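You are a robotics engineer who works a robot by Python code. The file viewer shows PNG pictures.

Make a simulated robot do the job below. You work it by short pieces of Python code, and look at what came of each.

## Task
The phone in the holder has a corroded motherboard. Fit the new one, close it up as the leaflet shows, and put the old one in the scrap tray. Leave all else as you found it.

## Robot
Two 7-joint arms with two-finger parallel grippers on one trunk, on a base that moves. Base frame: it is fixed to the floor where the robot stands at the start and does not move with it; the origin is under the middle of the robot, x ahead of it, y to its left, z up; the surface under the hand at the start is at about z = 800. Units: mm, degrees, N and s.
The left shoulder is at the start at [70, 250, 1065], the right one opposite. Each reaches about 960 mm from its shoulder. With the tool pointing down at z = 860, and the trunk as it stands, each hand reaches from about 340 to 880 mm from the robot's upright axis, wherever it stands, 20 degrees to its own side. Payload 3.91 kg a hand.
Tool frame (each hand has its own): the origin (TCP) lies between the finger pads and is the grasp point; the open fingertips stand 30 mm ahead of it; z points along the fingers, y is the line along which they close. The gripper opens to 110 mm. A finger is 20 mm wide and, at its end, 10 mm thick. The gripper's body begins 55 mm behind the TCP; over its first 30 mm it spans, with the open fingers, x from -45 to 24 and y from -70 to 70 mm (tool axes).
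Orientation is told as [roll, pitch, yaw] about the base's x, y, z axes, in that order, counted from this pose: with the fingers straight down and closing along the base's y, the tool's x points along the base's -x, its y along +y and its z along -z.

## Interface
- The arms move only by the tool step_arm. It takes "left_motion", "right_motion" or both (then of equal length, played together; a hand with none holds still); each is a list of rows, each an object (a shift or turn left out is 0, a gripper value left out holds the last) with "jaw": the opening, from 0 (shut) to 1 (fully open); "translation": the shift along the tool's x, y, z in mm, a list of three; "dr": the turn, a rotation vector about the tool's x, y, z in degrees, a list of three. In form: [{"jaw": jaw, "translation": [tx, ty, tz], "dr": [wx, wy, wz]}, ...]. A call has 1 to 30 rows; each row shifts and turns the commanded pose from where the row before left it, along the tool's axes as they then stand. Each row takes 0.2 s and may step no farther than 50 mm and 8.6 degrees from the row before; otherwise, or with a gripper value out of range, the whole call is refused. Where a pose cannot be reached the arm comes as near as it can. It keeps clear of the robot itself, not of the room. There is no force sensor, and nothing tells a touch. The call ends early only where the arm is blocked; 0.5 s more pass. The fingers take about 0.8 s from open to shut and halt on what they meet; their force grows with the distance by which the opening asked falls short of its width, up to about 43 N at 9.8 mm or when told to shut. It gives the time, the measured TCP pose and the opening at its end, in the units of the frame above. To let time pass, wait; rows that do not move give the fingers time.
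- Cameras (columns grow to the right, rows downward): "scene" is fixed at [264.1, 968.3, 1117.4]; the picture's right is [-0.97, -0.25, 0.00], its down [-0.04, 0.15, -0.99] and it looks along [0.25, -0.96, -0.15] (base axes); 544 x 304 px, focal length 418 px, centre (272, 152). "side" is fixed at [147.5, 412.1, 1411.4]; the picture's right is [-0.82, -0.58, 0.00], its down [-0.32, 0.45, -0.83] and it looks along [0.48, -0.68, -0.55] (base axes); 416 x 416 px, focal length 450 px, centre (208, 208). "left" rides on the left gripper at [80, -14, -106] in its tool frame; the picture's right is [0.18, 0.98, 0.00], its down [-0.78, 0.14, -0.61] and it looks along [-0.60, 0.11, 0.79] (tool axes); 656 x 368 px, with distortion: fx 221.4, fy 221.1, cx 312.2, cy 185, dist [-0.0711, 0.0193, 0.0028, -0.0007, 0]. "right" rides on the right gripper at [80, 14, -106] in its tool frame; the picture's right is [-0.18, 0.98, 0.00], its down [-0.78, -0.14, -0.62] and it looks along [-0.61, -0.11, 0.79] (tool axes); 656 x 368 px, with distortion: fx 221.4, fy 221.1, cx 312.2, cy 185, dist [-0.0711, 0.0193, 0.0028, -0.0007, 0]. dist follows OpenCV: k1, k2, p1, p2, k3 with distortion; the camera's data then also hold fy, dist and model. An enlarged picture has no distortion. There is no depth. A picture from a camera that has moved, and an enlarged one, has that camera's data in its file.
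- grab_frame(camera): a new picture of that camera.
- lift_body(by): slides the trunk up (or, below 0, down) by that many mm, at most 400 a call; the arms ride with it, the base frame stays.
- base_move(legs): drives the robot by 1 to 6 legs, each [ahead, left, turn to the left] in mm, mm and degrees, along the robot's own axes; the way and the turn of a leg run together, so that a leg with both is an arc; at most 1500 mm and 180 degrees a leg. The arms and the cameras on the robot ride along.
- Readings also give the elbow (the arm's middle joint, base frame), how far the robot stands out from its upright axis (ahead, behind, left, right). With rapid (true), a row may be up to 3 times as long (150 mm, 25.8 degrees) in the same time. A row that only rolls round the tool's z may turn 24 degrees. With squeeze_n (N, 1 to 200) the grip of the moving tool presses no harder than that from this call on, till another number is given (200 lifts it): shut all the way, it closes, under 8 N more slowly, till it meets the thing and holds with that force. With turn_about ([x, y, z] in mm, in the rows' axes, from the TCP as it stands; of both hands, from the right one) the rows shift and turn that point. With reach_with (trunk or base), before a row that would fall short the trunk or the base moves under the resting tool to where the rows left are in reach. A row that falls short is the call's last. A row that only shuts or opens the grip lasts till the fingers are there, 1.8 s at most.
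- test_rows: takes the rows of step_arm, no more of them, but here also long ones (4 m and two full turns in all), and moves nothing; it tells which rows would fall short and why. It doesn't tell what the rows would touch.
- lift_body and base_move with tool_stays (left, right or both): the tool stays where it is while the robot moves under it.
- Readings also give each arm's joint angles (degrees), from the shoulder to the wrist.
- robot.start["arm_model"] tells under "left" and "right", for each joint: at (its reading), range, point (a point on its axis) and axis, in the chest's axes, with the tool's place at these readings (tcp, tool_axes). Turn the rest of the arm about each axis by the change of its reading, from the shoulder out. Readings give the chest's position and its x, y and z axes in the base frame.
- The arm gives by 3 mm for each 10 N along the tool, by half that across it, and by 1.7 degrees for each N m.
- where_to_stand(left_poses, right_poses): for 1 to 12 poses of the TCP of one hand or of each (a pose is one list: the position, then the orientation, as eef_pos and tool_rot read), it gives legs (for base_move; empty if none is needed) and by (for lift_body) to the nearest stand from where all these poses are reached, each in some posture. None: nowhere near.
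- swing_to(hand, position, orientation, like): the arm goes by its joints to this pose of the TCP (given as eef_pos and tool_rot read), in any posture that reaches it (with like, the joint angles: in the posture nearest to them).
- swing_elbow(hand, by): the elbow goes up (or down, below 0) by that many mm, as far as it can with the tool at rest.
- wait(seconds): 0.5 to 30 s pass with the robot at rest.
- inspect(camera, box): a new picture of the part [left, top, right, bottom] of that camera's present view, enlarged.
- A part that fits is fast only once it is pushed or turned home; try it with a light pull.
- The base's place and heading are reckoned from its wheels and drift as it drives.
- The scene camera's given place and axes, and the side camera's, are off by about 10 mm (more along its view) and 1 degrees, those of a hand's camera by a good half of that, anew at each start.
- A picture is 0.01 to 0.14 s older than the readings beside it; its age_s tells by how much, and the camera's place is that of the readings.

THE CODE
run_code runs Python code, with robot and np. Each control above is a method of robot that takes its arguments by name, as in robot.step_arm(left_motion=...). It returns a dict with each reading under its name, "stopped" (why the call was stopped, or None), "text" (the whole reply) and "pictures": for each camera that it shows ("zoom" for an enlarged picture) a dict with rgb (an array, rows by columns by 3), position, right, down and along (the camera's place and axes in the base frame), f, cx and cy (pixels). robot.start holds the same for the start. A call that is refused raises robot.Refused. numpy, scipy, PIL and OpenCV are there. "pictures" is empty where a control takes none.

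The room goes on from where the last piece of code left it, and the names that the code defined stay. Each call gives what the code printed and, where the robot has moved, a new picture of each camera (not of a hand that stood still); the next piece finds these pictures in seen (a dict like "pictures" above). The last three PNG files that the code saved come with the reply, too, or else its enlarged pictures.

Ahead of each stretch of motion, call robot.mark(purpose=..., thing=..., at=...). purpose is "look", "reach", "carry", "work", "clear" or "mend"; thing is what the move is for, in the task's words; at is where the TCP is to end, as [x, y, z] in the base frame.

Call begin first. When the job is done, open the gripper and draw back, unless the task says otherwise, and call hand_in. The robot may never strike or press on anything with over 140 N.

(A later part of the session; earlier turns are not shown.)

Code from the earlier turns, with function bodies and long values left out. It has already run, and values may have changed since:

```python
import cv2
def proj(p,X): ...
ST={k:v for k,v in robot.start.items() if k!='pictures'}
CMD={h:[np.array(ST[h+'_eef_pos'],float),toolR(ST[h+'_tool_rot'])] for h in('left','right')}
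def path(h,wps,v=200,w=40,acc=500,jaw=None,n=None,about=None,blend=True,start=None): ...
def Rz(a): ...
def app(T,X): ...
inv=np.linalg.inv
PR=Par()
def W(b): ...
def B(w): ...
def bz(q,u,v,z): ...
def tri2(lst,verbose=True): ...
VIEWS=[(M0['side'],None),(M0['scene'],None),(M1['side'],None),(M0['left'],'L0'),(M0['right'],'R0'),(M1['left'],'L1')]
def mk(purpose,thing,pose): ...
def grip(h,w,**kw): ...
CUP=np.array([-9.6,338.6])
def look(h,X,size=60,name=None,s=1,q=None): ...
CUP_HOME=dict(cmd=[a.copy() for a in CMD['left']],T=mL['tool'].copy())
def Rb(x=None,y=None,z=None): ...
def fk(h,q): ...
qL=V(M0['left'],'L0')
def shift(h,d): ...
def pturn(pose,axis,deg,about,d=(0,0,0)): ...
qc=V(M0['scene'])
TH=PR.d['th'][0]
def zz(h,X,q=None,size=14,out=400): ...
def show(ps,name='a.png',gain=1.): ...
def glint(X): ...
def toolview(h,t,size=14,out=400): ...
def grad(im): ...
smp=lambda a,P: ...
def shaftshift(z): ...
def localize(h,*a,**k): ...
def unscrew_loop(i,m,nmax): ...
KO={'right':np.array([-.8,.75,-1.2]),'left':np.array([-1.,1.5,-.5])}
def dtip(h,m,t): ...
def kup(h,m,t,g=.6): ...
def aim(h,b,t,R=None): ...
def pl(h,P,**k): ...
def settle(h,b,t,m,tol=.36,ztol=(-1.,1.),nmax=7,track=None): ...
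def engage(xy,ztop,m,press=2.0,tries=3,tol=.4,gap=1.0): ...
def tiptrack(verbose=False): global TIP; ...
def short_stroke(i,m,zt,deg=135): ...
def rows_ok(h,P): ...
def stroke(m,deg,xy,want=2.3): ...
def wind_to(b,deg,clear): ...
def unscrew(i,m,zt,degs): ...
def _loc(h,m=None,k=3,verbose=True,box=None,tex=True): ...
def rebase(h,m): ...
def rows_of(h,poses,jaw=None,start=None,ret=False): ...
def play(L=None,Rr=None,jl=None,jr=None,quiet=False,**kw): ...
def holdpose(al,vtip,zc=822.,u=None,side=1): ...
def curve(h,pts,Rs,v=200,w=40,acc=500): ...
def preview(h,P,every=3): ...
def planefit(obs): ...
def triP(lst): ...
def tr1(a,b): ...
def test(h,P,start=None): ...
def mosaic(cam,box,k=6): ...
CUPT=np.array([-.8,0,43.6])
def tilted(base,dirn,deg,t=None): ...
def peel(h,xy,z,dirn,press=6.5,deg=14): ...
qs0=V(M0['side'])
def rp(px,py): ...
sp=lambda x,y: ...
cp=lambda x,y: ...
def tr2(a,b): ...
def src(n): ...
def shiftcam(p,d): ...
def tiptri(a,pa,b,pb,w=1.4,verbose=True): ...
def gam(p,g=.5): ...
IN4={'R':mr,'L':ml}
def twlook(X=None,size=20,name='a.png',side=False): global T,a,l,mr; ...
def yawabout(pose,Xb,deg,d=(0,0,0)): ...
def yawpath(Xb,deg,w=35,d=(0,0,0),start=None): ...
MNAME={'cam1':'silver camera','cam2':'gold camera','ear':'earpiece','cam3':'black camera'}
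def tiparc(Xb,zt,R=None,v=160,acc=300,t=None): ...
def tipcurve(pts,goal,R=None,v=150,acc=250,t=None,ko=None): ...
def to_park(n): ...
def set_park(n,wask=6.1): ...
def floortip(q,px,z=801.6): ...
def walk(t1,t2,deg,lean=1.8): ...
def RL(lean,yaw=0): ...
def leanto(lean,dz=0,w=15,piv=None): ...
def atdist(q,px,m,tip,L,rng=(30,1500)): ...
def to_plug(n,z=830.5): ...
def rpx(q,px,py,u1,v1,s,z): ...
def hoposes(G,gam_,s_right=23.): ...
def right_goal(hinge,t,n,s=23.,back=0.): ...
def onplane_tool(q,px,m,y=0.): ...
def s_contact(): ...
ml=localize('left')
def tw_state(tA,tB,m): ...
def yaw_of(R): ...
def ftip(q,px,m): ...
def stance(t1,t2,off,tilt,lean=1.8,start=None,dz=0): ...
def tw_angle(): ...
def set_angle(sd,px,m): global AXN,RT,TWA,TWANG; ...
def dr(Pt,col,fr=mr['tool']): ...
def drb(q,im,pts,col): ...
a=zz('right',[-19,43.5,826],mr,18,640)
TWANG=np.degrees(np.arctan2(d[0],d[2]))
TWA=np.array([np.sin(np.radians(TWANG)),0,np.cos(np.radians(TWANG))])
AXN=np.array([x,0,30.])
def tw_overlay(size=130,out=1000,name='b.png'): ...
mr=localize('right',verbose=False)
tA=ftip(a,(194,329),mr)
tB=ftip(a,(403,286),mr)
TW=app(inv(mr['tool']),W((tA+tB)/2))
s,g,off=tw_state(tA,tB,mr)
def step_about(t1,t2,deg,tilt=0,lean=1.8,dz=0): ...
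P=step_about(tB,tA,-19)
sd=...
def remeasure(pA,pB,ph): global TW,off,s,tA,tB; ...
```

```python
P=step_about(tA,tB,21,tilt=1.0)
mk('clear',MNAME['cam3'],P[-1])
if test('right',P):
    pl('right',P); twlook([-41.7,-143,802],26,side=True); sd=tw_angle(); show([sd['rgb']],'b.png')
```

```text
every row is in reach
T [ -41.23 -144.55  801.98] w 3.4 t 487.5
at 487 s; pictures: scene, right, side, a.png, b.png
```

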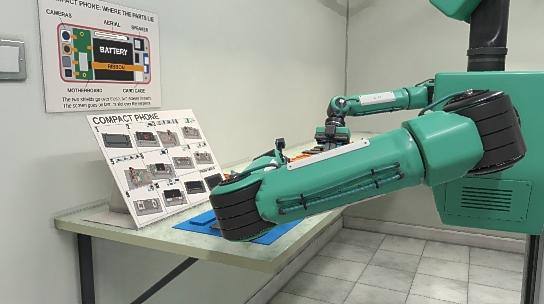

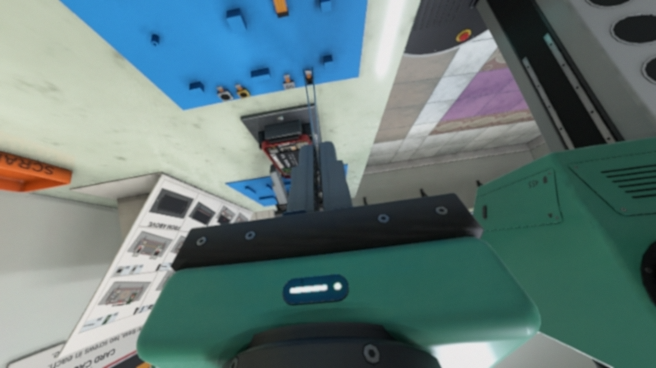

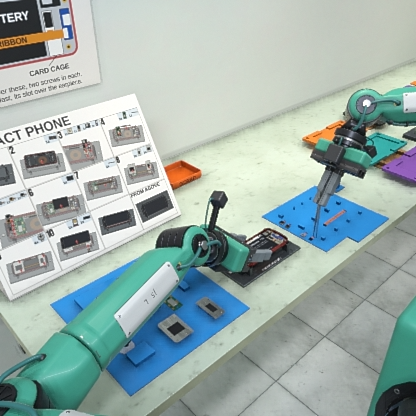

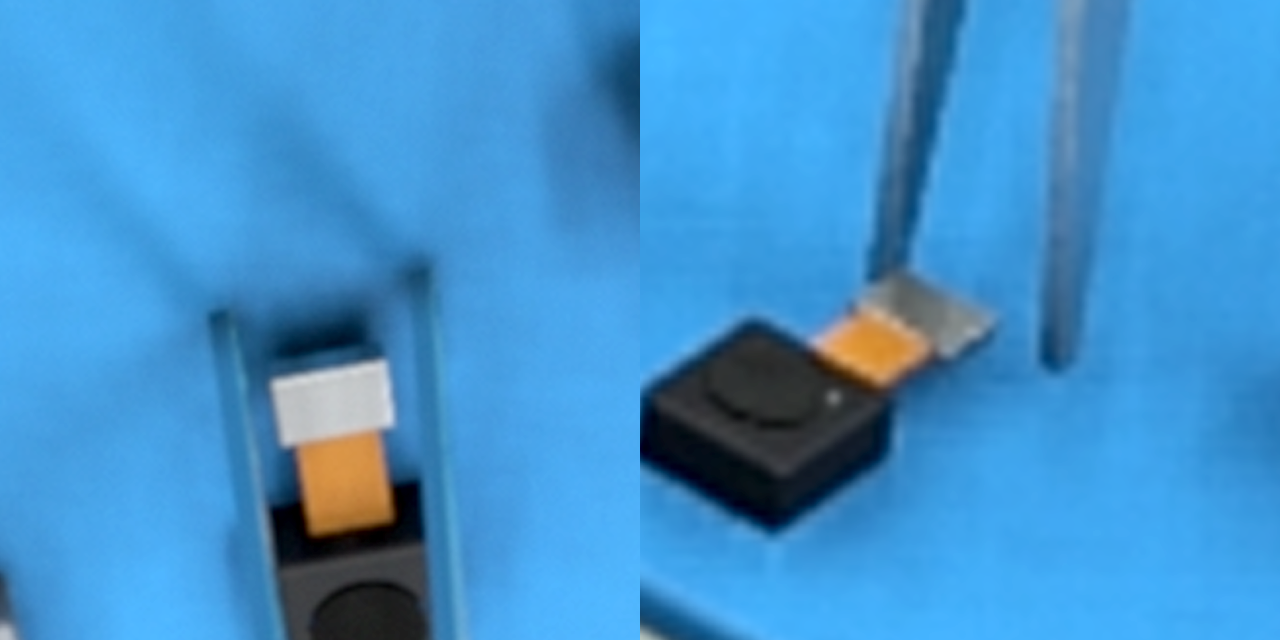

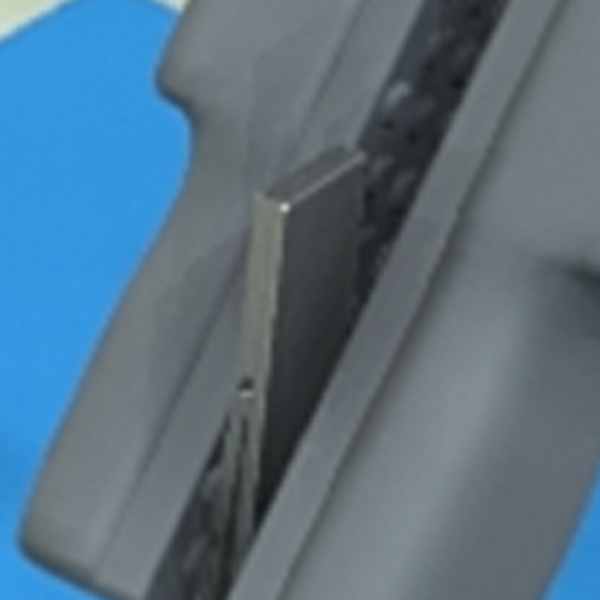

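```python
remeasure((222,314),(418,267),(271,201))
CAM3_PARK=[bz(a,*px,803.25) for px in [(271,377),(387,359),(394,428),(281,446)]]; print(np.round(CAM3_PARK,2))
if max(tA[1],tB[1])<-143.0:
    g=shift('right',[0,0,s-26]); mk('clear',MNAME['cam3'],g); pl('right',path('right',[g],v=12))
    grip('right',0,squeeze_n=4); grip('right',0,squeeze_n=40)
    twlook([-41.7,-143,802],26,side=True); sd=tw_angle(); show([sd['rgb']],'b.png')
```

```text
[ -37.84 -143.09  801.52] [ -45.95 -143.58  801.52]
[ 49.7    0.62 100.53]
heel [-23.1   0.    6.2] L 119.2 angle 35.5 s 22.0 axis x -0.6
s 22.1 gap 7.1 N 0.307 w 3.5 pad-tips [ 1.9 -0.8 86.6]
tip direction [-0.9  0.5]
[[ -39.37 -141.78  803.17]
 [ -44.15 -141.58  803.17]
 [ -44.02 -137.94  803.17]
 [ -39.28 -138.11  803.17]]
right t 488.8 pos [ 417.9 -405.4  907.3] rot [1.0, -36.3, 79.7] w 1.2 err [-2.9 -1.6  0.3] [-0.09 -0.18 -0.24] q [-47.1, 101.8, 42.5, 115.4, -52.0, 63.8, 115.1]
right t 489.1 pos [ 417.9 -405.4  907.4] rot [1.0, -36.3, 79.7] w 1.2 err [-2.9 -1.6  0.4] [-0.09 -0.18 -0.24] q [-47.1, 101.8, 42.5, 115.4, -52.0, 63.8, 115.1]
T [ -42.09 -143.04  796.86] w 1.2 t 489.1
at 489 s; pictures: scene, right, side, a.png, b.png
```

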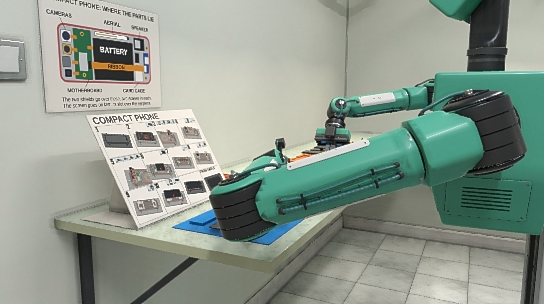

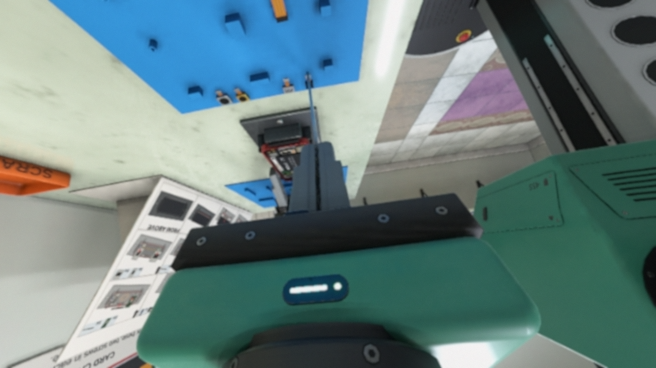

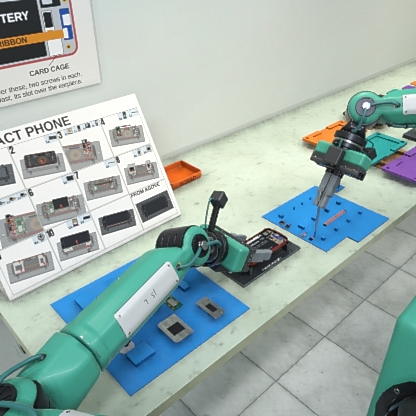

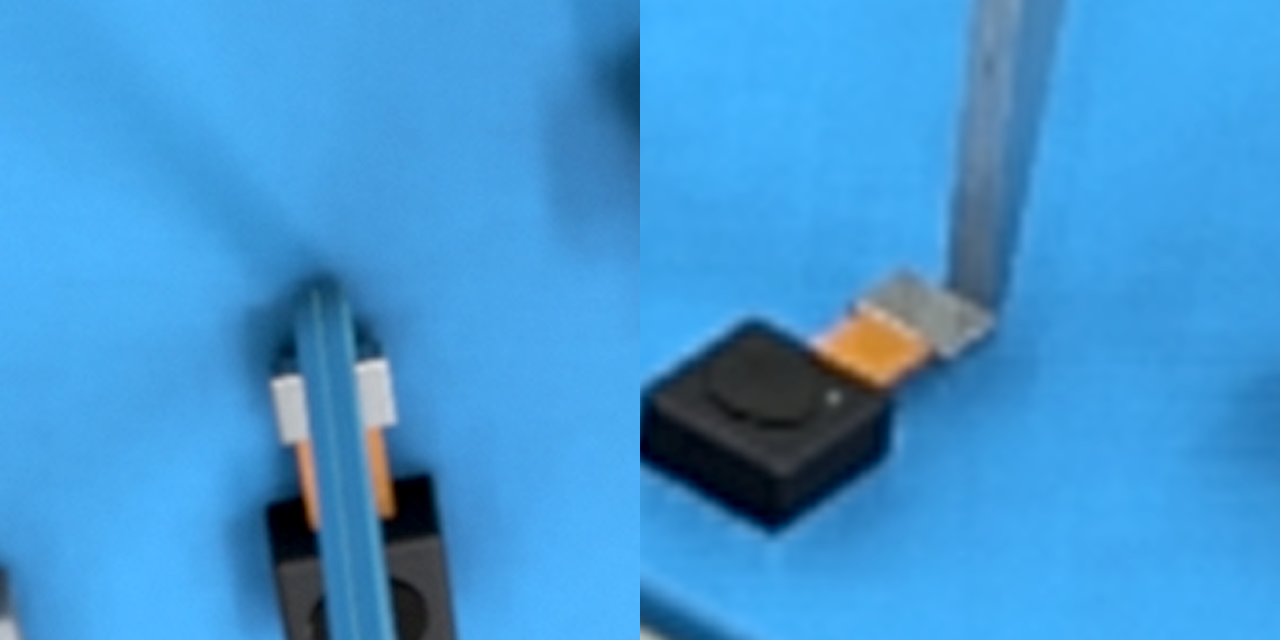

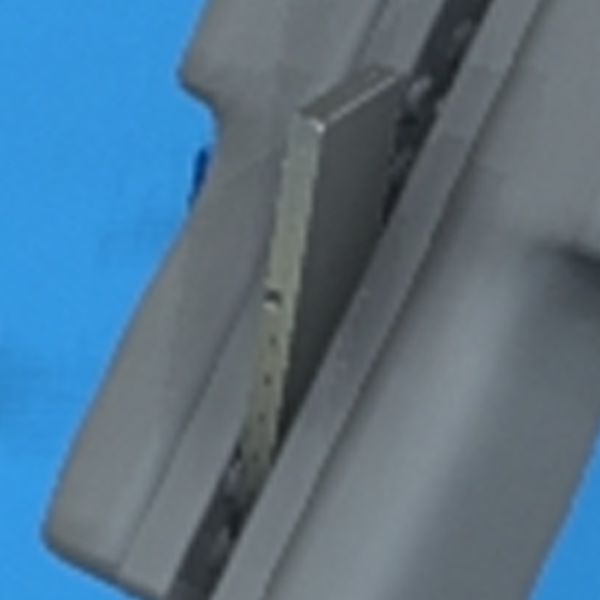

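```python
tm=ftip(a,(319,281),mr); TW=app(inv(mr['tool']),W(tm)); print(tm,TW); TW[1]=0; set_angle(sd,(311,120),mr)
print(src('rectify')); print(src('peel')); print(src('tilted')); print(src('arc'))
q=look('left',[0,-40,826],62,q=ml); show([gam(q,.75)],'a.png')
print(IN4.keys() if isinstance(IN4,dict) else type(IN4), type(CUP_HOME), CUPT, CUP)
q2=look('side',[0,-40,826],70); show([gam(q2,.75)],'b.png')
```

```text
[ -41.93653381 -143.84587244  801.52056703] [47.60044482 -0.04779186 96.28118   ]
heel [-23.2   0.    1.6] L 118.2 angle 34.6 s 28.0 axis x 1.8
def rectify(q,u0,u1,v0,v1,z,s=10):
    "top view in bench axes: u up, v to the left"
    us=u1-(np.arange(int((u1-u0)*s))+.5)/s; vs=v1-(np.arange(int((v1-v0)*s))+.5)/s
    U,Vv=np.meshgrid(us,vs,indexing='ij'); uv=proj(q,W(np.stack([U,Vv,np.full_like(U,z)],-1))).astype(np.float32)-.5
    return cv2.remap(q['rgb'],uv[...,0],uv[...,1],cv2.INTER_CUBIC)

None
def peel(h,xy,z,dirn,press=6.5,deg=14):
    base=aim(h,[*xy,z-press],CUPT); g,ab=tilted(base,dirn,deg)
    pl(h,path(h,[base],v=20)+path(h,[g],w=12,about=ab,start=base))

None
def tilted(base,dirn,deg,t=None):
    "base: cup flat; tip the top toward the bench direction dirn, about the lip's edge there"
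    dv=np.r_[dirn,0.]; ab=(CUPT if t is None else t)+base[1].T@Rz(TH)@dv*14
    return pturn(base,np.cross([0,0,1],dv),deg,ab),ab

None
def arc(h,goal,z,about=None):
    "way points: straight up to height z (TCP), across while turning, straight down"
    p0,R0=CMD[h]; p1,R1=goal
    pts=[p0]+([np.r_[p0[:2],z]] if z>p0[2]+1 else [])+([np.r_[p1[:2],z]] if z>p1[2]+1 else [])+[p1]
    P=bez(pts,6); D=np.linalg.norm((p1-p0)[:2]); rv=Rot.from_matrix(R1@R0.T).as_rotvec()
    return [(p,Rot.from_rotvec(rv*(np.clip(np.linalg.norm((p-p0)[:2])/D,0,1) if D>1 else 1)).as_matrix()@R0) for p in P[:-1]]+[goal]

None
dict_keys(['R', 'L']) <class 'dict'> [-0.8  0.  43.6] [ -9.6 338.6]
at 489 s; pictures: a.png, b.png
```

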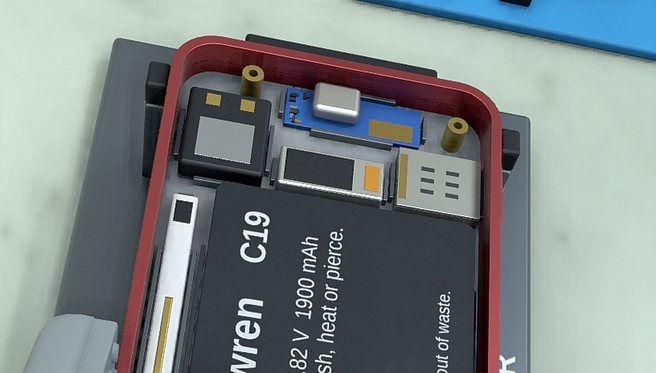

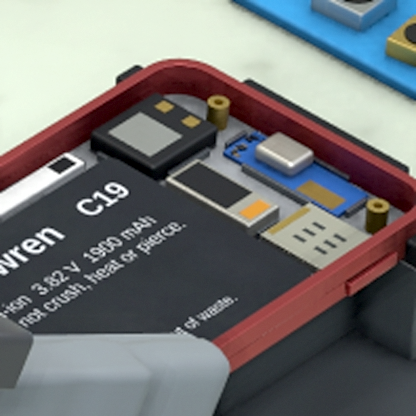

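```python
print({k:np.round(v,1).tolist() for k,v in PR.d.items() if k[0]=='P' and len(k)==2})
print({k:(type(v).__name__, v.get('cam') if isinstance(v,dict) else None) for k,v in CUP_HOME.items()} if 'rgb' not in CUP_HOME else 'pic')
q2=look('side',[30,250,810],260); show([cv2.resize(q2['rgb'],None,fx=2,fy=2,interpolation=cv2.INTER_CUBIC)],'b.png')
if 'rgb' in CUP_HOME: show([CUP_HOME['rgb']],'a.png')
else: show([cv2.resize(v['rgb'],(500,int(500*v['rgb'].shape[0]/v['rgb'].shape[1]))) for v in CUP_HOME.values() if isinstance(v,dict) and 'rgb' in v][:1],'a.png')
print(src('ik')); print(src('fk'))
qL_=np.array(ST['left_joint angles']); print(B(fk('left',qL_)[1]).round(0))
```

```text
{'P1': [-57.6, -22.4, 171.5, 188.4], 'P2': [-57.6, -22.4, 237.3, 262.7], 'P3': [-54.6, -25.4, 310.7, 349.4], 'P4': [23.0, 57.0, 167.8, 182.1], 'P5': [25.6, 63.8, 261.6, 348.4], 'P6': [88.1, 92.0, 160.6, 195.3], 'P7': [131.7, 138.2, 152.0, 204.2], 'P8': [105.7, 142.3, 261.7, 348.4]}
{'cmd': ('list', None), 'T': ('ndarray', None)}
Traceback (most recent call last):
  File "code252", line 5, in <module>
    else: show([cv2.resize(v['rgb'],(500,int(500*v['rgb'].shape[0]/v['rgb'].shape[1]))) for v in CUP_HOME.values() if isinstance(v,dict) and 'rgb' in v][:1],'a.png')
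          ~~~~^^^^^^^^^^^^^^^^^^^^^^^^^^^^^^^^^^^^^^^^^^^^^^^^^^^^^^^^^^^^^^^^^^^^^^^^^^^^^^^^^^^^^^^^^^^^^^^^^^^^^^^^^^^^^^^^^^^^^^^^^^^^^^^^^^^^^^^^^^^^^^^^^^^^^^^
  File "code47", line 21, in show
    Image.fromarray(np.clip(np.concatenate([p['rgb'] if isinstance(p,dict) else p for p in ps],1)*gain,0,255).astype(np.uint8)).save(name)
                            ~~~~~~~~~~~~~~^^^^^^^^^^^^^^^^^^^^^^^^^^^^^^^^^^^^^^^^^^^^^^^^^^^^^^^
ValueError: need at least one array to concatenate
at 489 s; pictures: b.png
```

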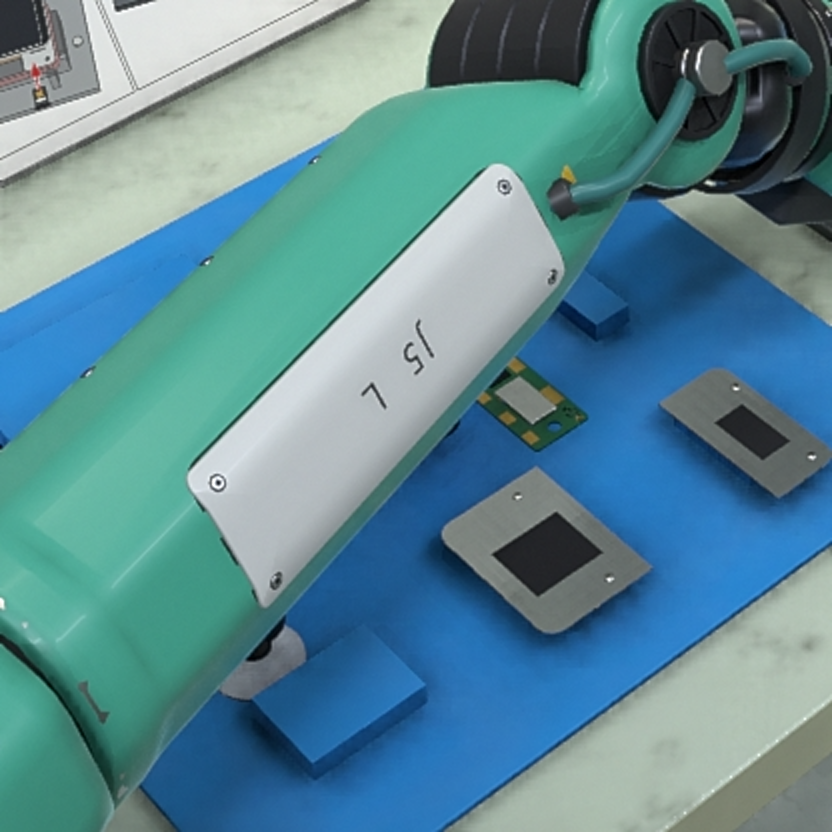

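```python
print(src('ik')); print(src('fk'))
qL_=np.array(ST['left_joint angles']); print(B(fk('left',qL_)[1]).round(0)); print(CUP_HOME)
s2=zz('scene',[-9.5,338.3,835],None,130,700); s1=zz('side',[-9.5,338.3,825],None,100,700); show([s2['rgb'],s1['rgb']],'b.png')
```

```text
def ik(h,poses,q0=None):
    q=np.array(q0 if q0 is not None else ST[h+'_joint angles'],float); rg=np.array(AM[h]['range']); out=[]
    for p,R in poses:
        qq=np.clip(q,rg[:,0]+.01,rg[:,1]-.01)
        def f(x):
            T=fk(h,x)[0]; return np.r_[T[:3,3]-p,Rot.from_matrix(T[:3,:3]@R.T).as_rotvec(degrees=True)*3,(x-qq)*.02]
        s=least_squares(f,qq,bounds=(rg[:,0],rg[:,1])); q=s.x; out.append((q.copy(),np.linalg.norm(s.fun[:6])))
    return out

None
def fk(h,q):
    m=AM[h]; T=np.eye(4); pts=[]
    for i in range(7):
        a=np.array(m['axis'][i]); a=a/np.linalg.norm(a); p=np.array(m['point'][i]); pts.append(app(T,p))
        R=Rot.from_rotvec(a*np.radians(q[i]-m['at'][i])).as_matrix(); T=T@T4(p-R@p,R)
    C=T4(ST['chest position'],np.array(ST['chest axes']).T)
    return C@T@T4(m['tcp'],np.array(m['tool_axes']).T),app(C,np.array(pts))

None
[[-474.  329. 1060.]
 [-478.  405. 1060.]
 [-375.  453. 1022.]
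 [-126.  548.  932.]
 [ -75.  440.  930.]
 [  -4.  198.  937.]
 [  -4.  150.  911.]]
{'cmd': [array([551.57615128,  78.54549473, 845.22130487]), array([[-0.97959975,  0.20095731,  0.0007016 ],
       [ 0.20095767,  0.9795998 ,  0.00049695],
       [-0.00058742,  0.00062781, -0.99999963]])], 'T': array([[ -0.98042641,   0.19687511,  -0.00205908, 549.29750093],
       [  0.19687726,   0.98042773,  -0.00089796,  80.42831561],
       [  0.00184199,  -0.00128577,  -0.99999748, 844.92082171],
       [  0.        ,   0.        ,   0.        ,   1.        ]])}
at 489 s; pictures: b.png
```

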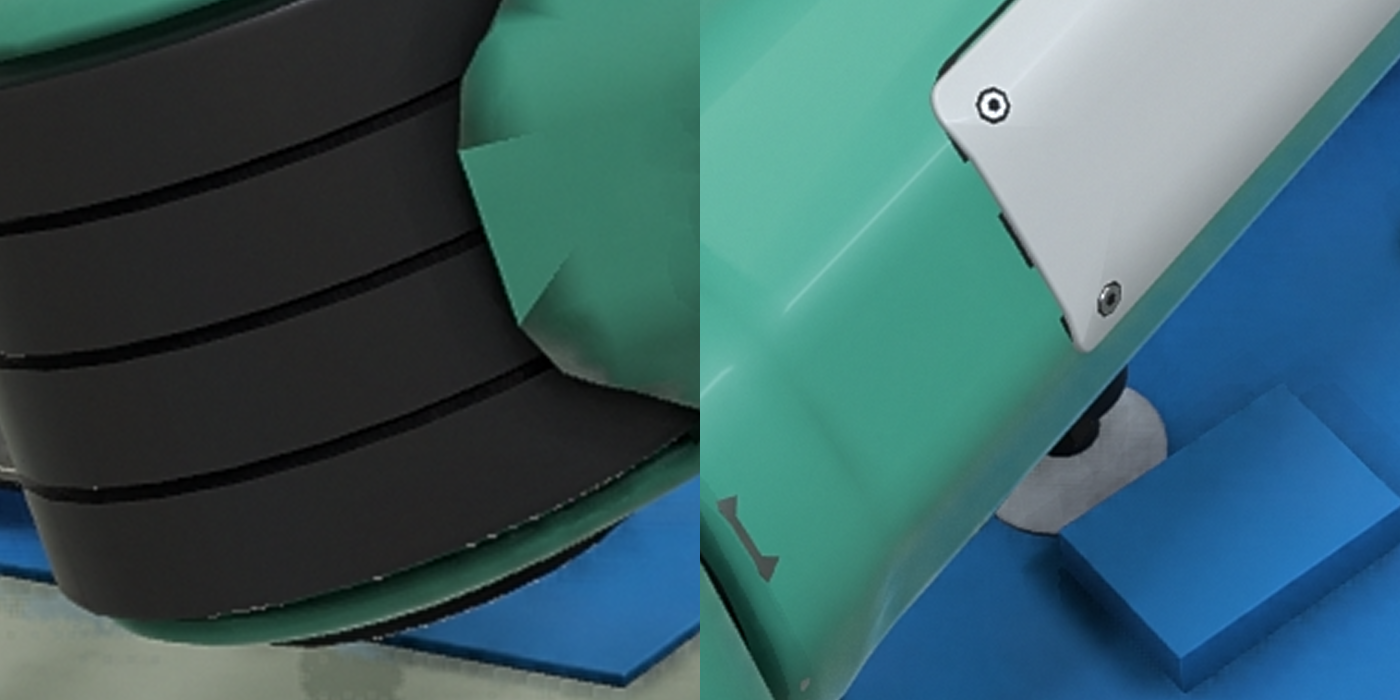

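```python
c_=[]
for k,v in list(globals().items()):
    if isinstance(v,dict) and 'rgb' in v and 'position' in v:
        try:
            uv=proj(v,W(np.array([-9.5,338.3,825.]))); hh_,ww_=v['rgb'].shape[:2]; dist=(W(np.array([-9.5,338.3,825.]))-v['position'])@v['along']
            if dist>0 and 0<uv[0]<ww_ and 0<uv[1]<hh_: c_.append((k,round(v['f']/dist,1),uv.round(0).tolist(),B(v['position']).round(0).tolist()))
        except Exception as e: pass
print(c_)
for k in ['qc','qc0','QNB','sc','cp']:
    v=globals().get(k); print(k,type(v), v['rgb'].shape if isinstance(v,dict) and 'rgb' in v else None)
print(len(VIEWS), type(VIEWS[0]) if isinstance(VIEWS,list) else VIEWS.keys())
print({k:v['rgb'].shape for k,v in robot.start['pictures'].items()})
```

```text
[('mL', np.float64(4.1), [999.0, 545.0], [7.0, 251.0, 959.0]), ('qc', np.float64(2.6), [558.0, 488.0], [-467.0, 1144.0, 1122.0]), ('qL', np.float64(3.6), [2260.0, 852.0], [-121.0, 215.0, 1172.0]), ('qR', np.float64(3.9), [2988.0, 739.0], [-155.0, -204.0, 1133.0]), ('q2', np.float64(1.8), [123.0, 303.0], [-472.0, 578.0, 1406.0]), ('qs0', np.float64(3.7), [506.0, 1190.0], [-472.0, 578.0, 1406.0]), ('s1', np.float64(7.0), [350.0, 350.0], [-472.0, 578.0, 1406.0]), ('sfull', np.float64(3.7), [68.0, 1295.0], [-472.0, 578.0, 1406.0]), ('mSeat', np.float64(2.0), [1739.0, 751.0], [-58.0, -106.0, 1040.0]), ('qc0', np.float64(2.6), [559.0, 488.0], [-467.0, 1145.0, 1122.0]), ('mr', np.float64(1.0), [1021.0, 661.0], [-44.0, -300.0, 953.0]), ('TW_MR0', np.float64(1.4), [1069.0, 697.0], [-23.0, -115.0, 989.0]), ('MR_G', np.float64(1.5), [1112.0, 688.0], [7.0, -94.0, 990.0]), ('s2', np.float64(5.4), [350.0, 402.0], [-467.0, 1145.0, 1122.0])]
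qc <class 'dict'> (708, 1369, 3)
qc0 <class 'dict'> (708, 1369, 3)
QNB <class 'dict'> (1190, 1347, 3)
sc <class 'dict'> (700, 700, 3)
cp <class 'function'> None
8 <class 'tuple'>
{'scene': (304, 544, 3), 'right': (368, 656, 3), 'left': (368, 656, 3), 'side': (416, 416, 3)}
at 489 s; pictures: none, as the robot has not moved
```

```python
ims=[]
for q in (qc,qs0,qL):
    c=proj(q,W(np.array([-9.5,338.3,828.]))); dist=(W(np.array([-9.5,338.3,825.]))-q['position'])@q['along']; s_=480/(90*q['f']/dist)
    M=np.array([[s_,0,240-s_*c[0]],[0,s_,240-s_*c[1]]]); im=cv2.warpAffine(q['rgb'],M,(480,480),flags=cv2.INTER_CUBIC)
    for z in range(0,61,10):
        p_=M@np.r_[proj(q,W(np.array([-9.5,338.3,801.15+z]))),1]; cv2.circle(im,(int(p_[0]),int(p_[1])),2,(255,0,0),-1); cv2.putText(im,str(z),(int(p_[0])+80,int(p_[1])+5),0,.5,(255,0,0))
    ims.append(im)
show(ims,'b.png')
```

```text
at 489 s; pictures: b.png
```

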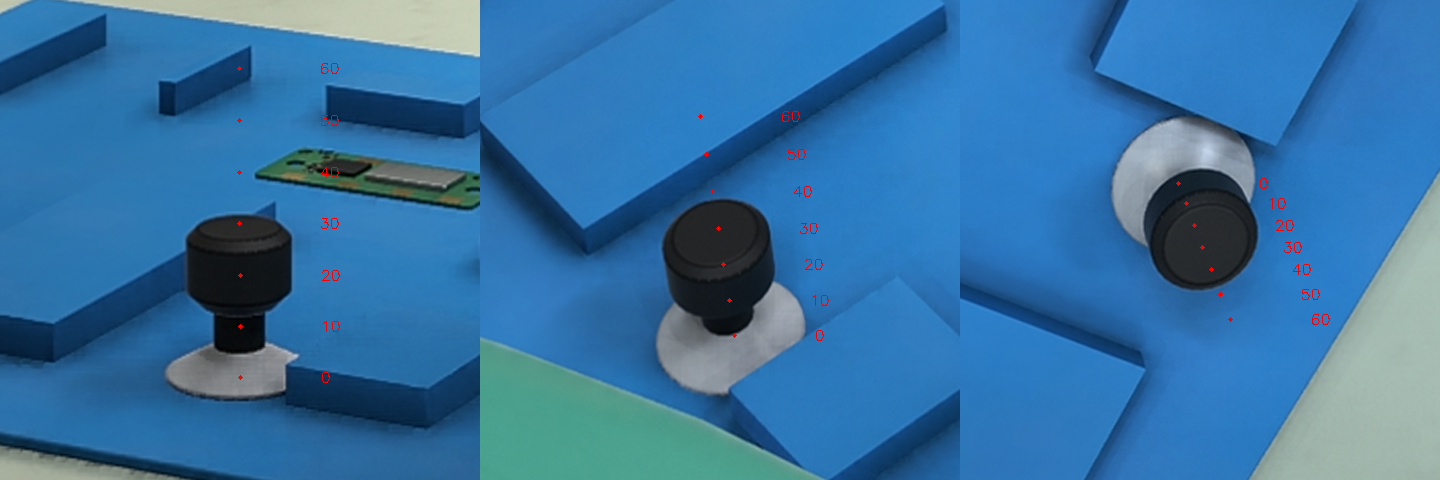

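```python
ql_=look('left',[0,-40,826],62,q=ml); qs_=look('side',[0,-40,826],70)
for pa,pb in [((295,149),(195,162)),((353,157),(250,192)),((350,189),(229,207)),((287,179),(176,175))]: tri2([(ql_,*pa),(qs_,*pb)])
tri2([(ql_,216,183),(qs_,137,177)])
def RA(al,yaw=0): 
    a_=np.radians(al); return Rz(yaw)@Rb(y=[-1,0,0],z=[0,-np.sin(a_),-np.cos(a_)])
KNOB=np.array([0,0,23.5]); RC=RA(35); print(CUP, B(CUP_HOME['T'][:3,3]), KO, B(CMD['left'][0]))
KO['left']=np.array([0.,0.,0.])
print(dtip('left',ml,np.zeros(3)))
gcup=aim('left',[-9.5,338.3,801.15+22],KNOB,RC); print(B(gcup[0]))
p0=CMD['left'][0]
s1=shift('left',[0,0,3]); 
def curve_from(h,start,pts,Rs,**k):
    sv_=CMD[h]; CMD[h]=list(start)
    try: return curve(h,pts,Rs,**k)
    finally: CMD[h]=sv_
pre=(gcup[0]+[0,0,22],RC)
PL=[s1,s1,s1,s1]+curve_from('left',s1,[W(B(p0)+[0,8,55]),W(np.array([-9.5,330,905.])),pre[0]],[(.2,s1[1]),(.8,RC),(1,RC)],v=220,acc=400)
preview('left',PL,2)
```

```text
B [  7.02 -44.04 829.88] miss [0.29, 0.29]
B [ -3.34 -46.35 828.03] miss [0.31, 0.31]
B [ -3.48 -40.31 827.56] miss [0.2, 0.2]
B [  7.58 -39.28 828.62] miss [0.37, 0.37]
B [ 19.48 -43.77 819.36] miss [0.43, 0.43]
[ -9.6 338.6] [-10.28878912 338.77590389 845.10060356] {'right': array([0.4555566 , 0.56507465, 0.58753866]), 'left': array([ 1.14961525,  0.49807413, -0.68439474])} [ -0.90598453  32.93557664 842.66244812]
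[1.05498073 0.35324748 2.52361175]
[ -9.5011455  351.76879427 842.40724745]
every row is in reach
[ 70.  21. -84.  98. -81.  34. -32.] 0.0 [ -1.  33. 846.] [[-127.0, 549.0, 932.0], [-1.0, 201.0, 935.0]]
[ 70.  21. -84.  98. -81.  34. -32.] 0.0 [ -1.  33. 846.] [[-127.0, 549.0, 932.0], [-1.0, 201.0, 935.0]]
[ 71.  21. -84.  99. -81.  34. -31.] 0.0 [ -1.  34. 853.] [[-126.0, 550.0, 936.0], [-1.0, 202.0, 942.0]]
[ 74.  25. -81. 103. -78.  37. -29.] 0.0 [ -1.  61. 897.] [[-130.0, 575.0, 959.0], [-2.0, 228.0, 987.0]]
[ 77.  34. -81. 107. -76.  46. -30.] 0.0 [ -4. 143. 900.] [[-156.0, 632.0, 988.0], [-4.0, 295.0, 1014.0]]
[ 81.  42. -82. 110. -74.  56. -32.] 0.0 [ -6. 225. 902.] [[-188.0, 678.0, 1016.0], [-6.0, 356.0, 1040.0]]
[ 84.  50. -83. 111. -72.  65. -37.] 0.0 [ -9. 308. 904.] [[-227.0, 716.0, 1036.0], [-9.0, 417.0, 1060.0]]
[ 81.  55. -84. 110. -72.  64. -44.] 0.0 [-10. 348. 871.] [[-255.0, 735.0, 1023.0], [-10.0, 457.0, 1026.0]]
at 489 s; pictures: scene, side, 6064_zoom.png, 6065_zoom.png
```

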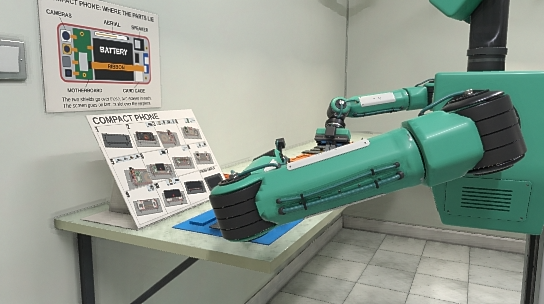

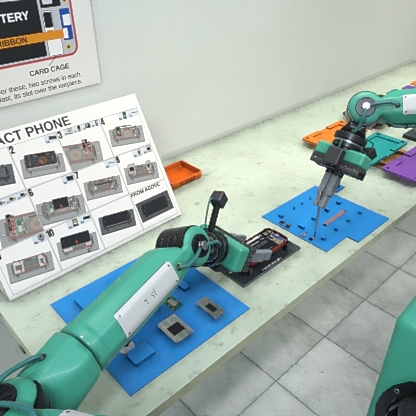

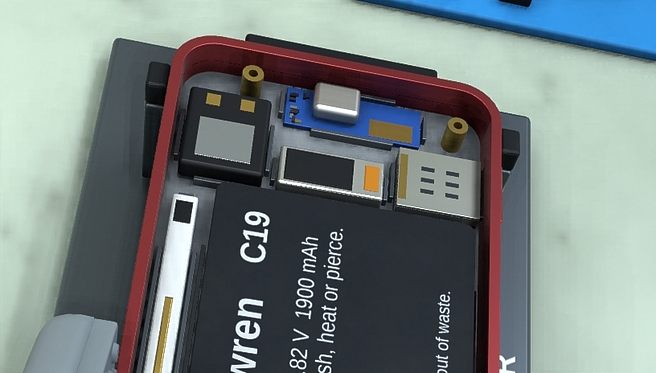

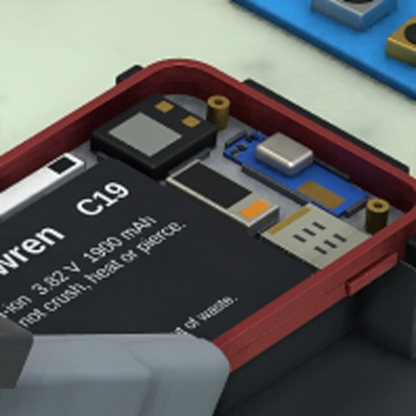

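```python
c=B(app(mr['tool'],TW)); RT=RL(TWANG)
PRr,gr=tipcurve([[c[0],c[1]-1.5,846],[0,-60,846],[0,-42.7,846]],[0,-42.7,834],ko=[-0.6,0,0.3],v=130)
print([B(p+R@TW).round(0).tolist() for p,R in PRr])
PL=[s1]+PL[1:]
jl=[None,72,72,72,72,72,72]+[36]*(len(PL)-7)
mk('reach','suction cup',pre)
if test('right',PRr):
    play([s1],quiet=True); grip('left',72)
    play(PL[4:],[tuple(CMD['right'])]*2+PRr,jl=[72,72,72,36],quiet=True)
    ml=localize('left',verbose=False); mr=localize('right',verbose=False); print(B(app(ml['tool'],KNOB)),B(app(mr['tool'],TW)),ST['left_width'])
    l=zz('left',[-9.5,338.3,825],ml,70,640); sd=zz('side',[-9.5,338.3,835],None,110,640); show([gam(l,.8),sd['rgb']],'a.png')
    a=zz('right',[0,-42.7,829],mr,36,640); sd2=zz('side',[0,-42.7,829],None,36,640); show([gam(a,.8),gam(sd2,.8)],'b.png')
```

```text
[[-43.0, -143.0, 806.0], [-43.0, -142.0, 820.0], [-41.0, -136.0, 840.0], [-30.0, -116.0, 846.0], [-18.0, -94.0, 846.0], [-6.0, -73.0, 846.0], [1.0, -52.0, 846.0], [1.0, -43.0, 838.0], [1.0, -43.0, 834.0]]
every row is in reach
left t 490.1 pos [ 496.8 -225.6  846.1] rot [0.2, 62.0, 78.5] w 72.6 err [-1.1 -4.4  0.5] [-0.02  0.11 -0.29] q [70.1, 20.6, -84.0, 99.0, -81.5, 33.6, -31.0]
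[-10.68842922 337.92978483 845.2514577 ] [  1.48542435 -42.71755295 832.4459939 ] 36.3
at 494 s; pictures: scene, right, left, side, a.png, b.png
```

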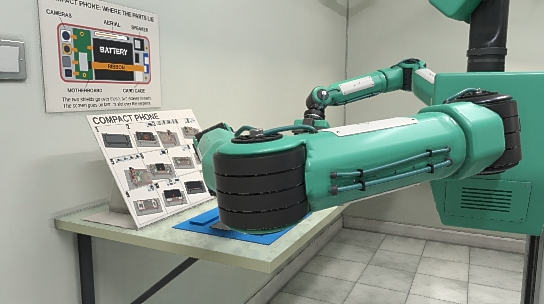

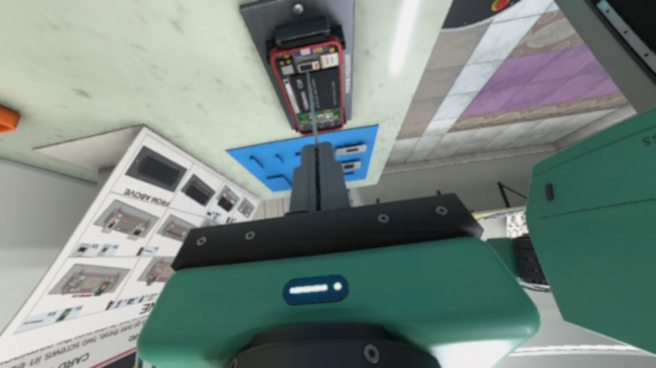

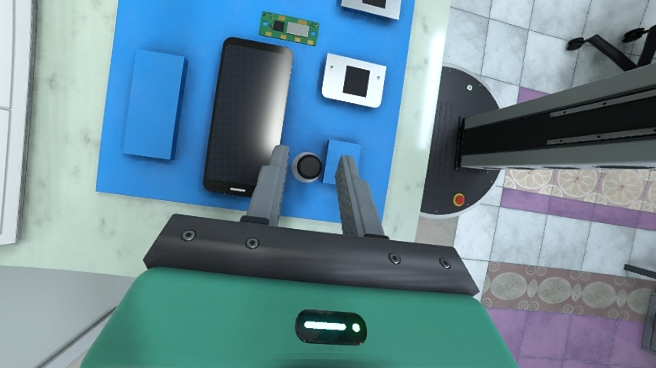

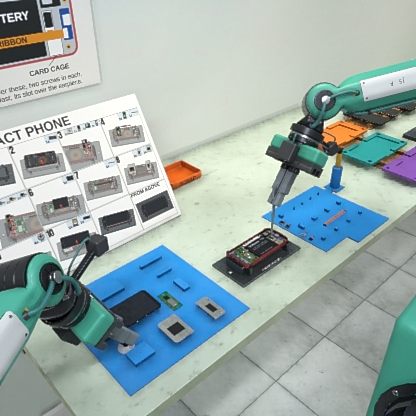

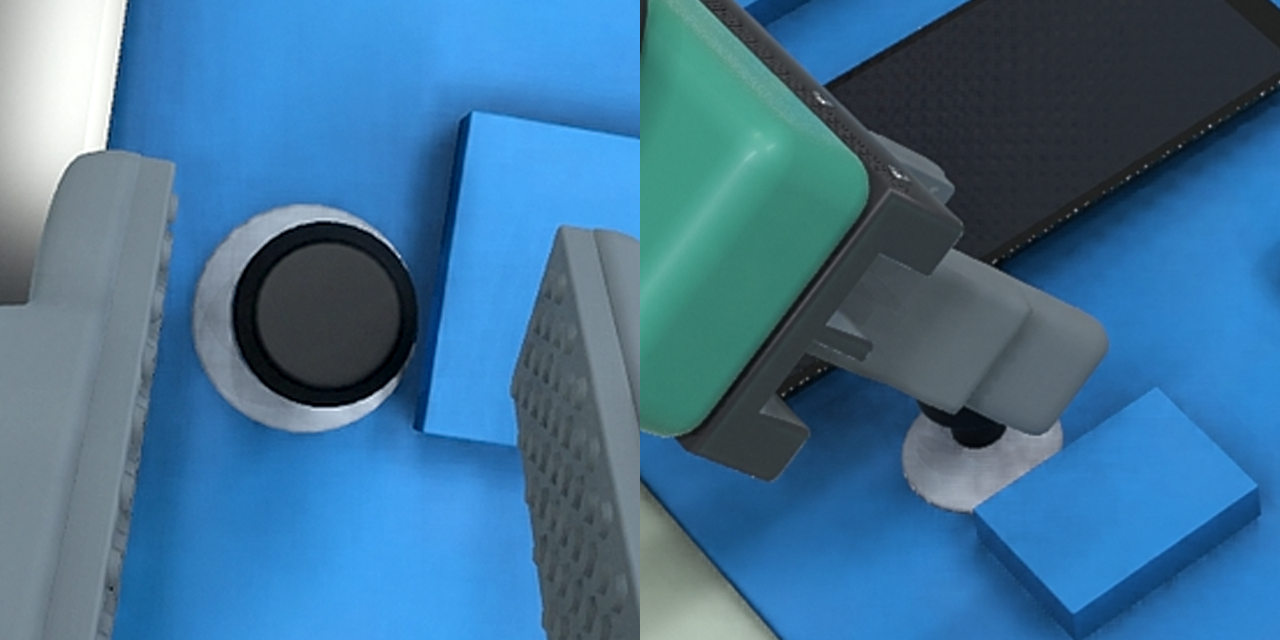

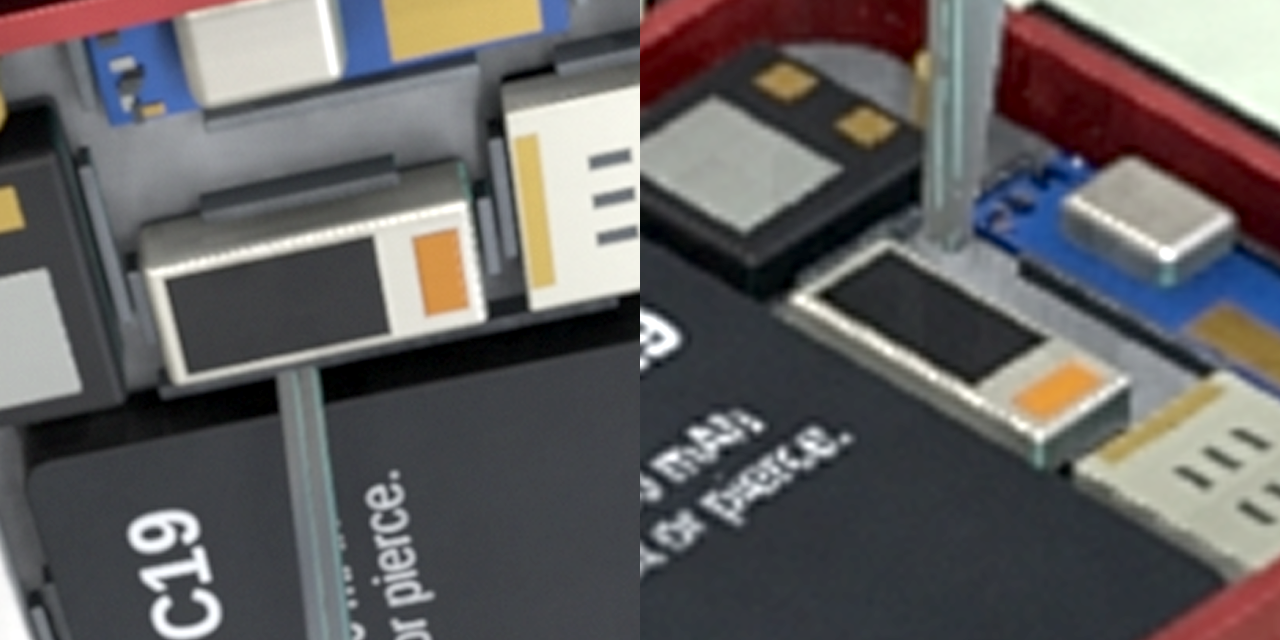

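```python
ct_=bz(l,327,315,830.6); cb_=bz(l,305,318,801.6); print(ct_,cb_)
for pa,pb in [((167,281),(178,297)),((372,238),(408,340)),((388,332),(334,383)),((180,372),(248,254))]: pass
print(B(tri2([(a,167,281),(sd2,250,254)])),B(tri2([(a,372,238),(sd2,408,340)])),B(tri2([(a,388,332),(sd2,334,383)])),B(tri2([(a,180,372),(sd2,177,296)])))
print(B(tri2([(a,299,370),(sd2,305,247)])))
CUP=cb_[:2]*.5+ct_[:2]*.5
kup('left',ml,KNOB,1.)
g=aim('left',[*CUP,801.15+22.3],KNOB,RC); mk('reach','suction cup',g)
play(path('left',[g],v=60,acc=250),jl=28,quiet=True)
ml=localize('left',verbose=False); print(B(app(ml['tool'],KNOB)),ST['left_width'])
l=zz('left',[-9.5,338.3,825],ml,60,640); sd=zz('side',[-9.5,338.3,822],None,80,640); show([gam(l,.8),sd['rgb']],'a.png')
```

```text
[ -9.62842568 337.83237686 830.77931669] [ -9.74874497 337.66830245 801.779218  ]
B [  7.95 -46.06 827.62] miss [0.05, 0.05]
B [ -3.6  -46.22 827.75] miss [0.02, 0.02]
B [ -3.55 -39.91 827.94] miss [0.05, 0.05]
B [  8.32 -39.98 827.69] miss [0.22, 0.22]
[  7.95414359 -46.06441975 827.62238624] [ -3.60318428 -46.21818935 827.75120555] [ -3.55420306 -39.91148594 827.93594843] [  8.32182687 -39.97511103 827.68733423]
B [  1.65 -43.17 832.84] miss [0.2, 0.2]
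[  1.64509404 -43.16524531 832.84486752]
[ -9.12199796 338.07321219 823.52404293] 28.3
at 495 s; pictures: scene, left, side, a.png
```

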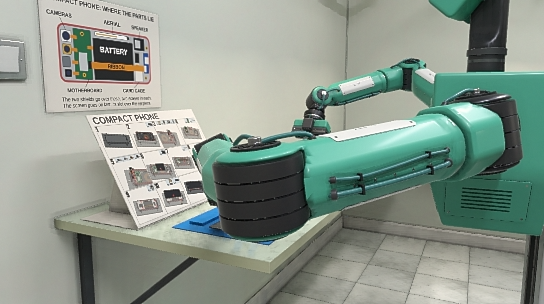

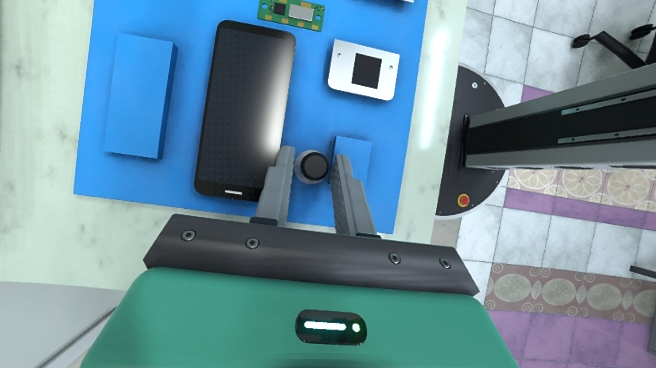

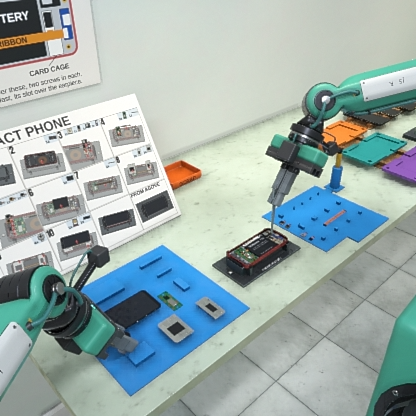

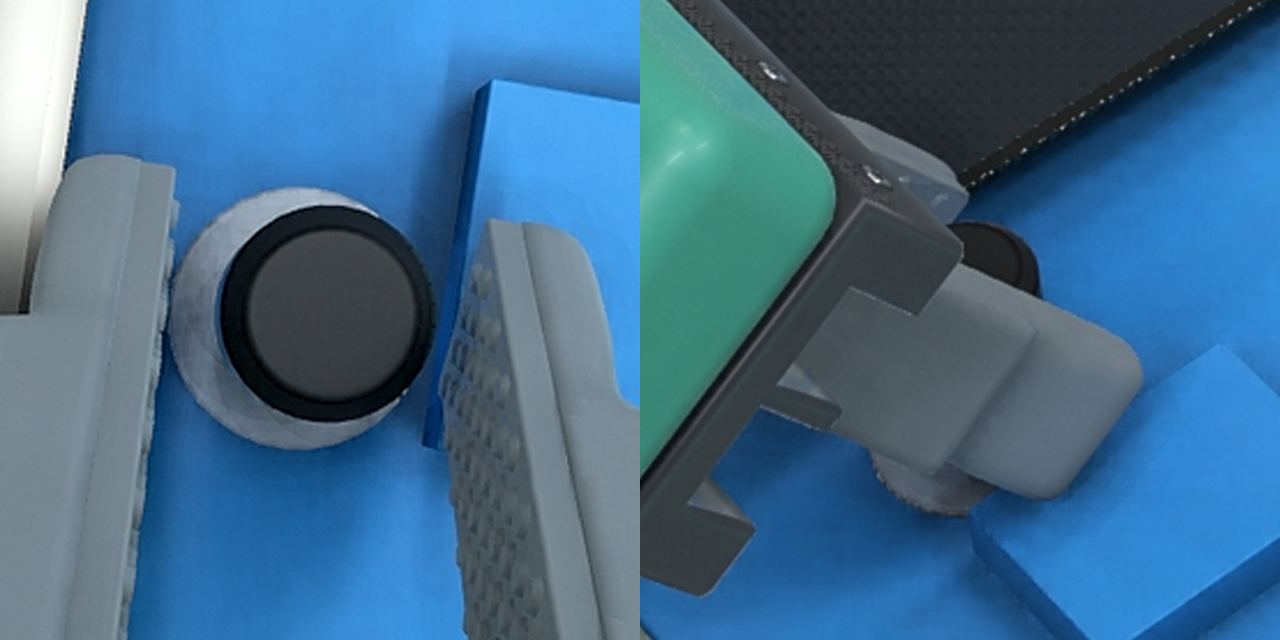

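```python
grip('left',0,squeeze_n=200)
ml=localize('left',verbose=False); l=zz('left',[-9.5,338.3,825],ml,44,640); show([gam(l,.8)],'b.png')
CUPT=app(inv(ml['tool']),W(np.array([*CUP,801.15]))); print(CUPT); CUPT[1]=0
CUP_HOME2=dict(cmd=[x.copy() for x in CMD['left']],T=ml['tool'].copy(),cup=CUP.copy(),CUPT=CUPT.copy())
BAT=np.array([-4.,-18.5]); ZBAT=828.5
KO['left']=np.array([1.,0.3,-0.3])
g=aim('left',[*BAT,ZBAT+7],CUPT,RC)
P=curve('left',[CMD['left'][0]+[0,0,52],g[0]+[0,0,18],g[0]],[(1,RC)],v=220,acc=400)
print([B(p+R@CUPT).round(0).tolist() for p,R in P])
mk('reach','battery',g)
if test('left',P):
    pl('left',P); ml=localize('left',verbose=False); print(B(app(ml['tool'],CUPT)))
    l=zz('left',[-4,-12,828.5],ml,80,700); sd=zz('side',[-4,-25,860],None,150,700); show([gam(l,.8),sd['rgb']],'a.png')
```

```text
left t 495.2 pos [553.6  90.2 843. ] rot [-0.2, 34.7, 78.2] w 18.3 err [-0.  -2.4  0.6] [ 0.22 -0.2  -0.3 ] q [79.4, 55.2, -85.5, 110.6, -73.6, 61.6, -44.9]
[-12.26253753   0.15962935  42.4790577 ]
[[-8.0, 337.0, 808.0], [-8.0, 337.0, 828.0], [-8.0, 316.0, 852.0], [-8.0, 275.0, 853.0], [-7.0, 234.0, 853.0], [-7.0, 193.0, 853.0], [-7.0, 152.0, 853.0], [-6.0, 111.0, 853.0], [-6.0, 70.0, 854.0], [-5.0, 29.0, 854.0], [-5.0, -5.0, 854.0], [-5.0, -19.0, 843.0], [-5.0, -19.0, 836.0]]
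every row is in reach
[ -3.94977124 -18.76870463 835.44920367]
at 499 s; pictures: scene, left, side, b.png, a.png
```

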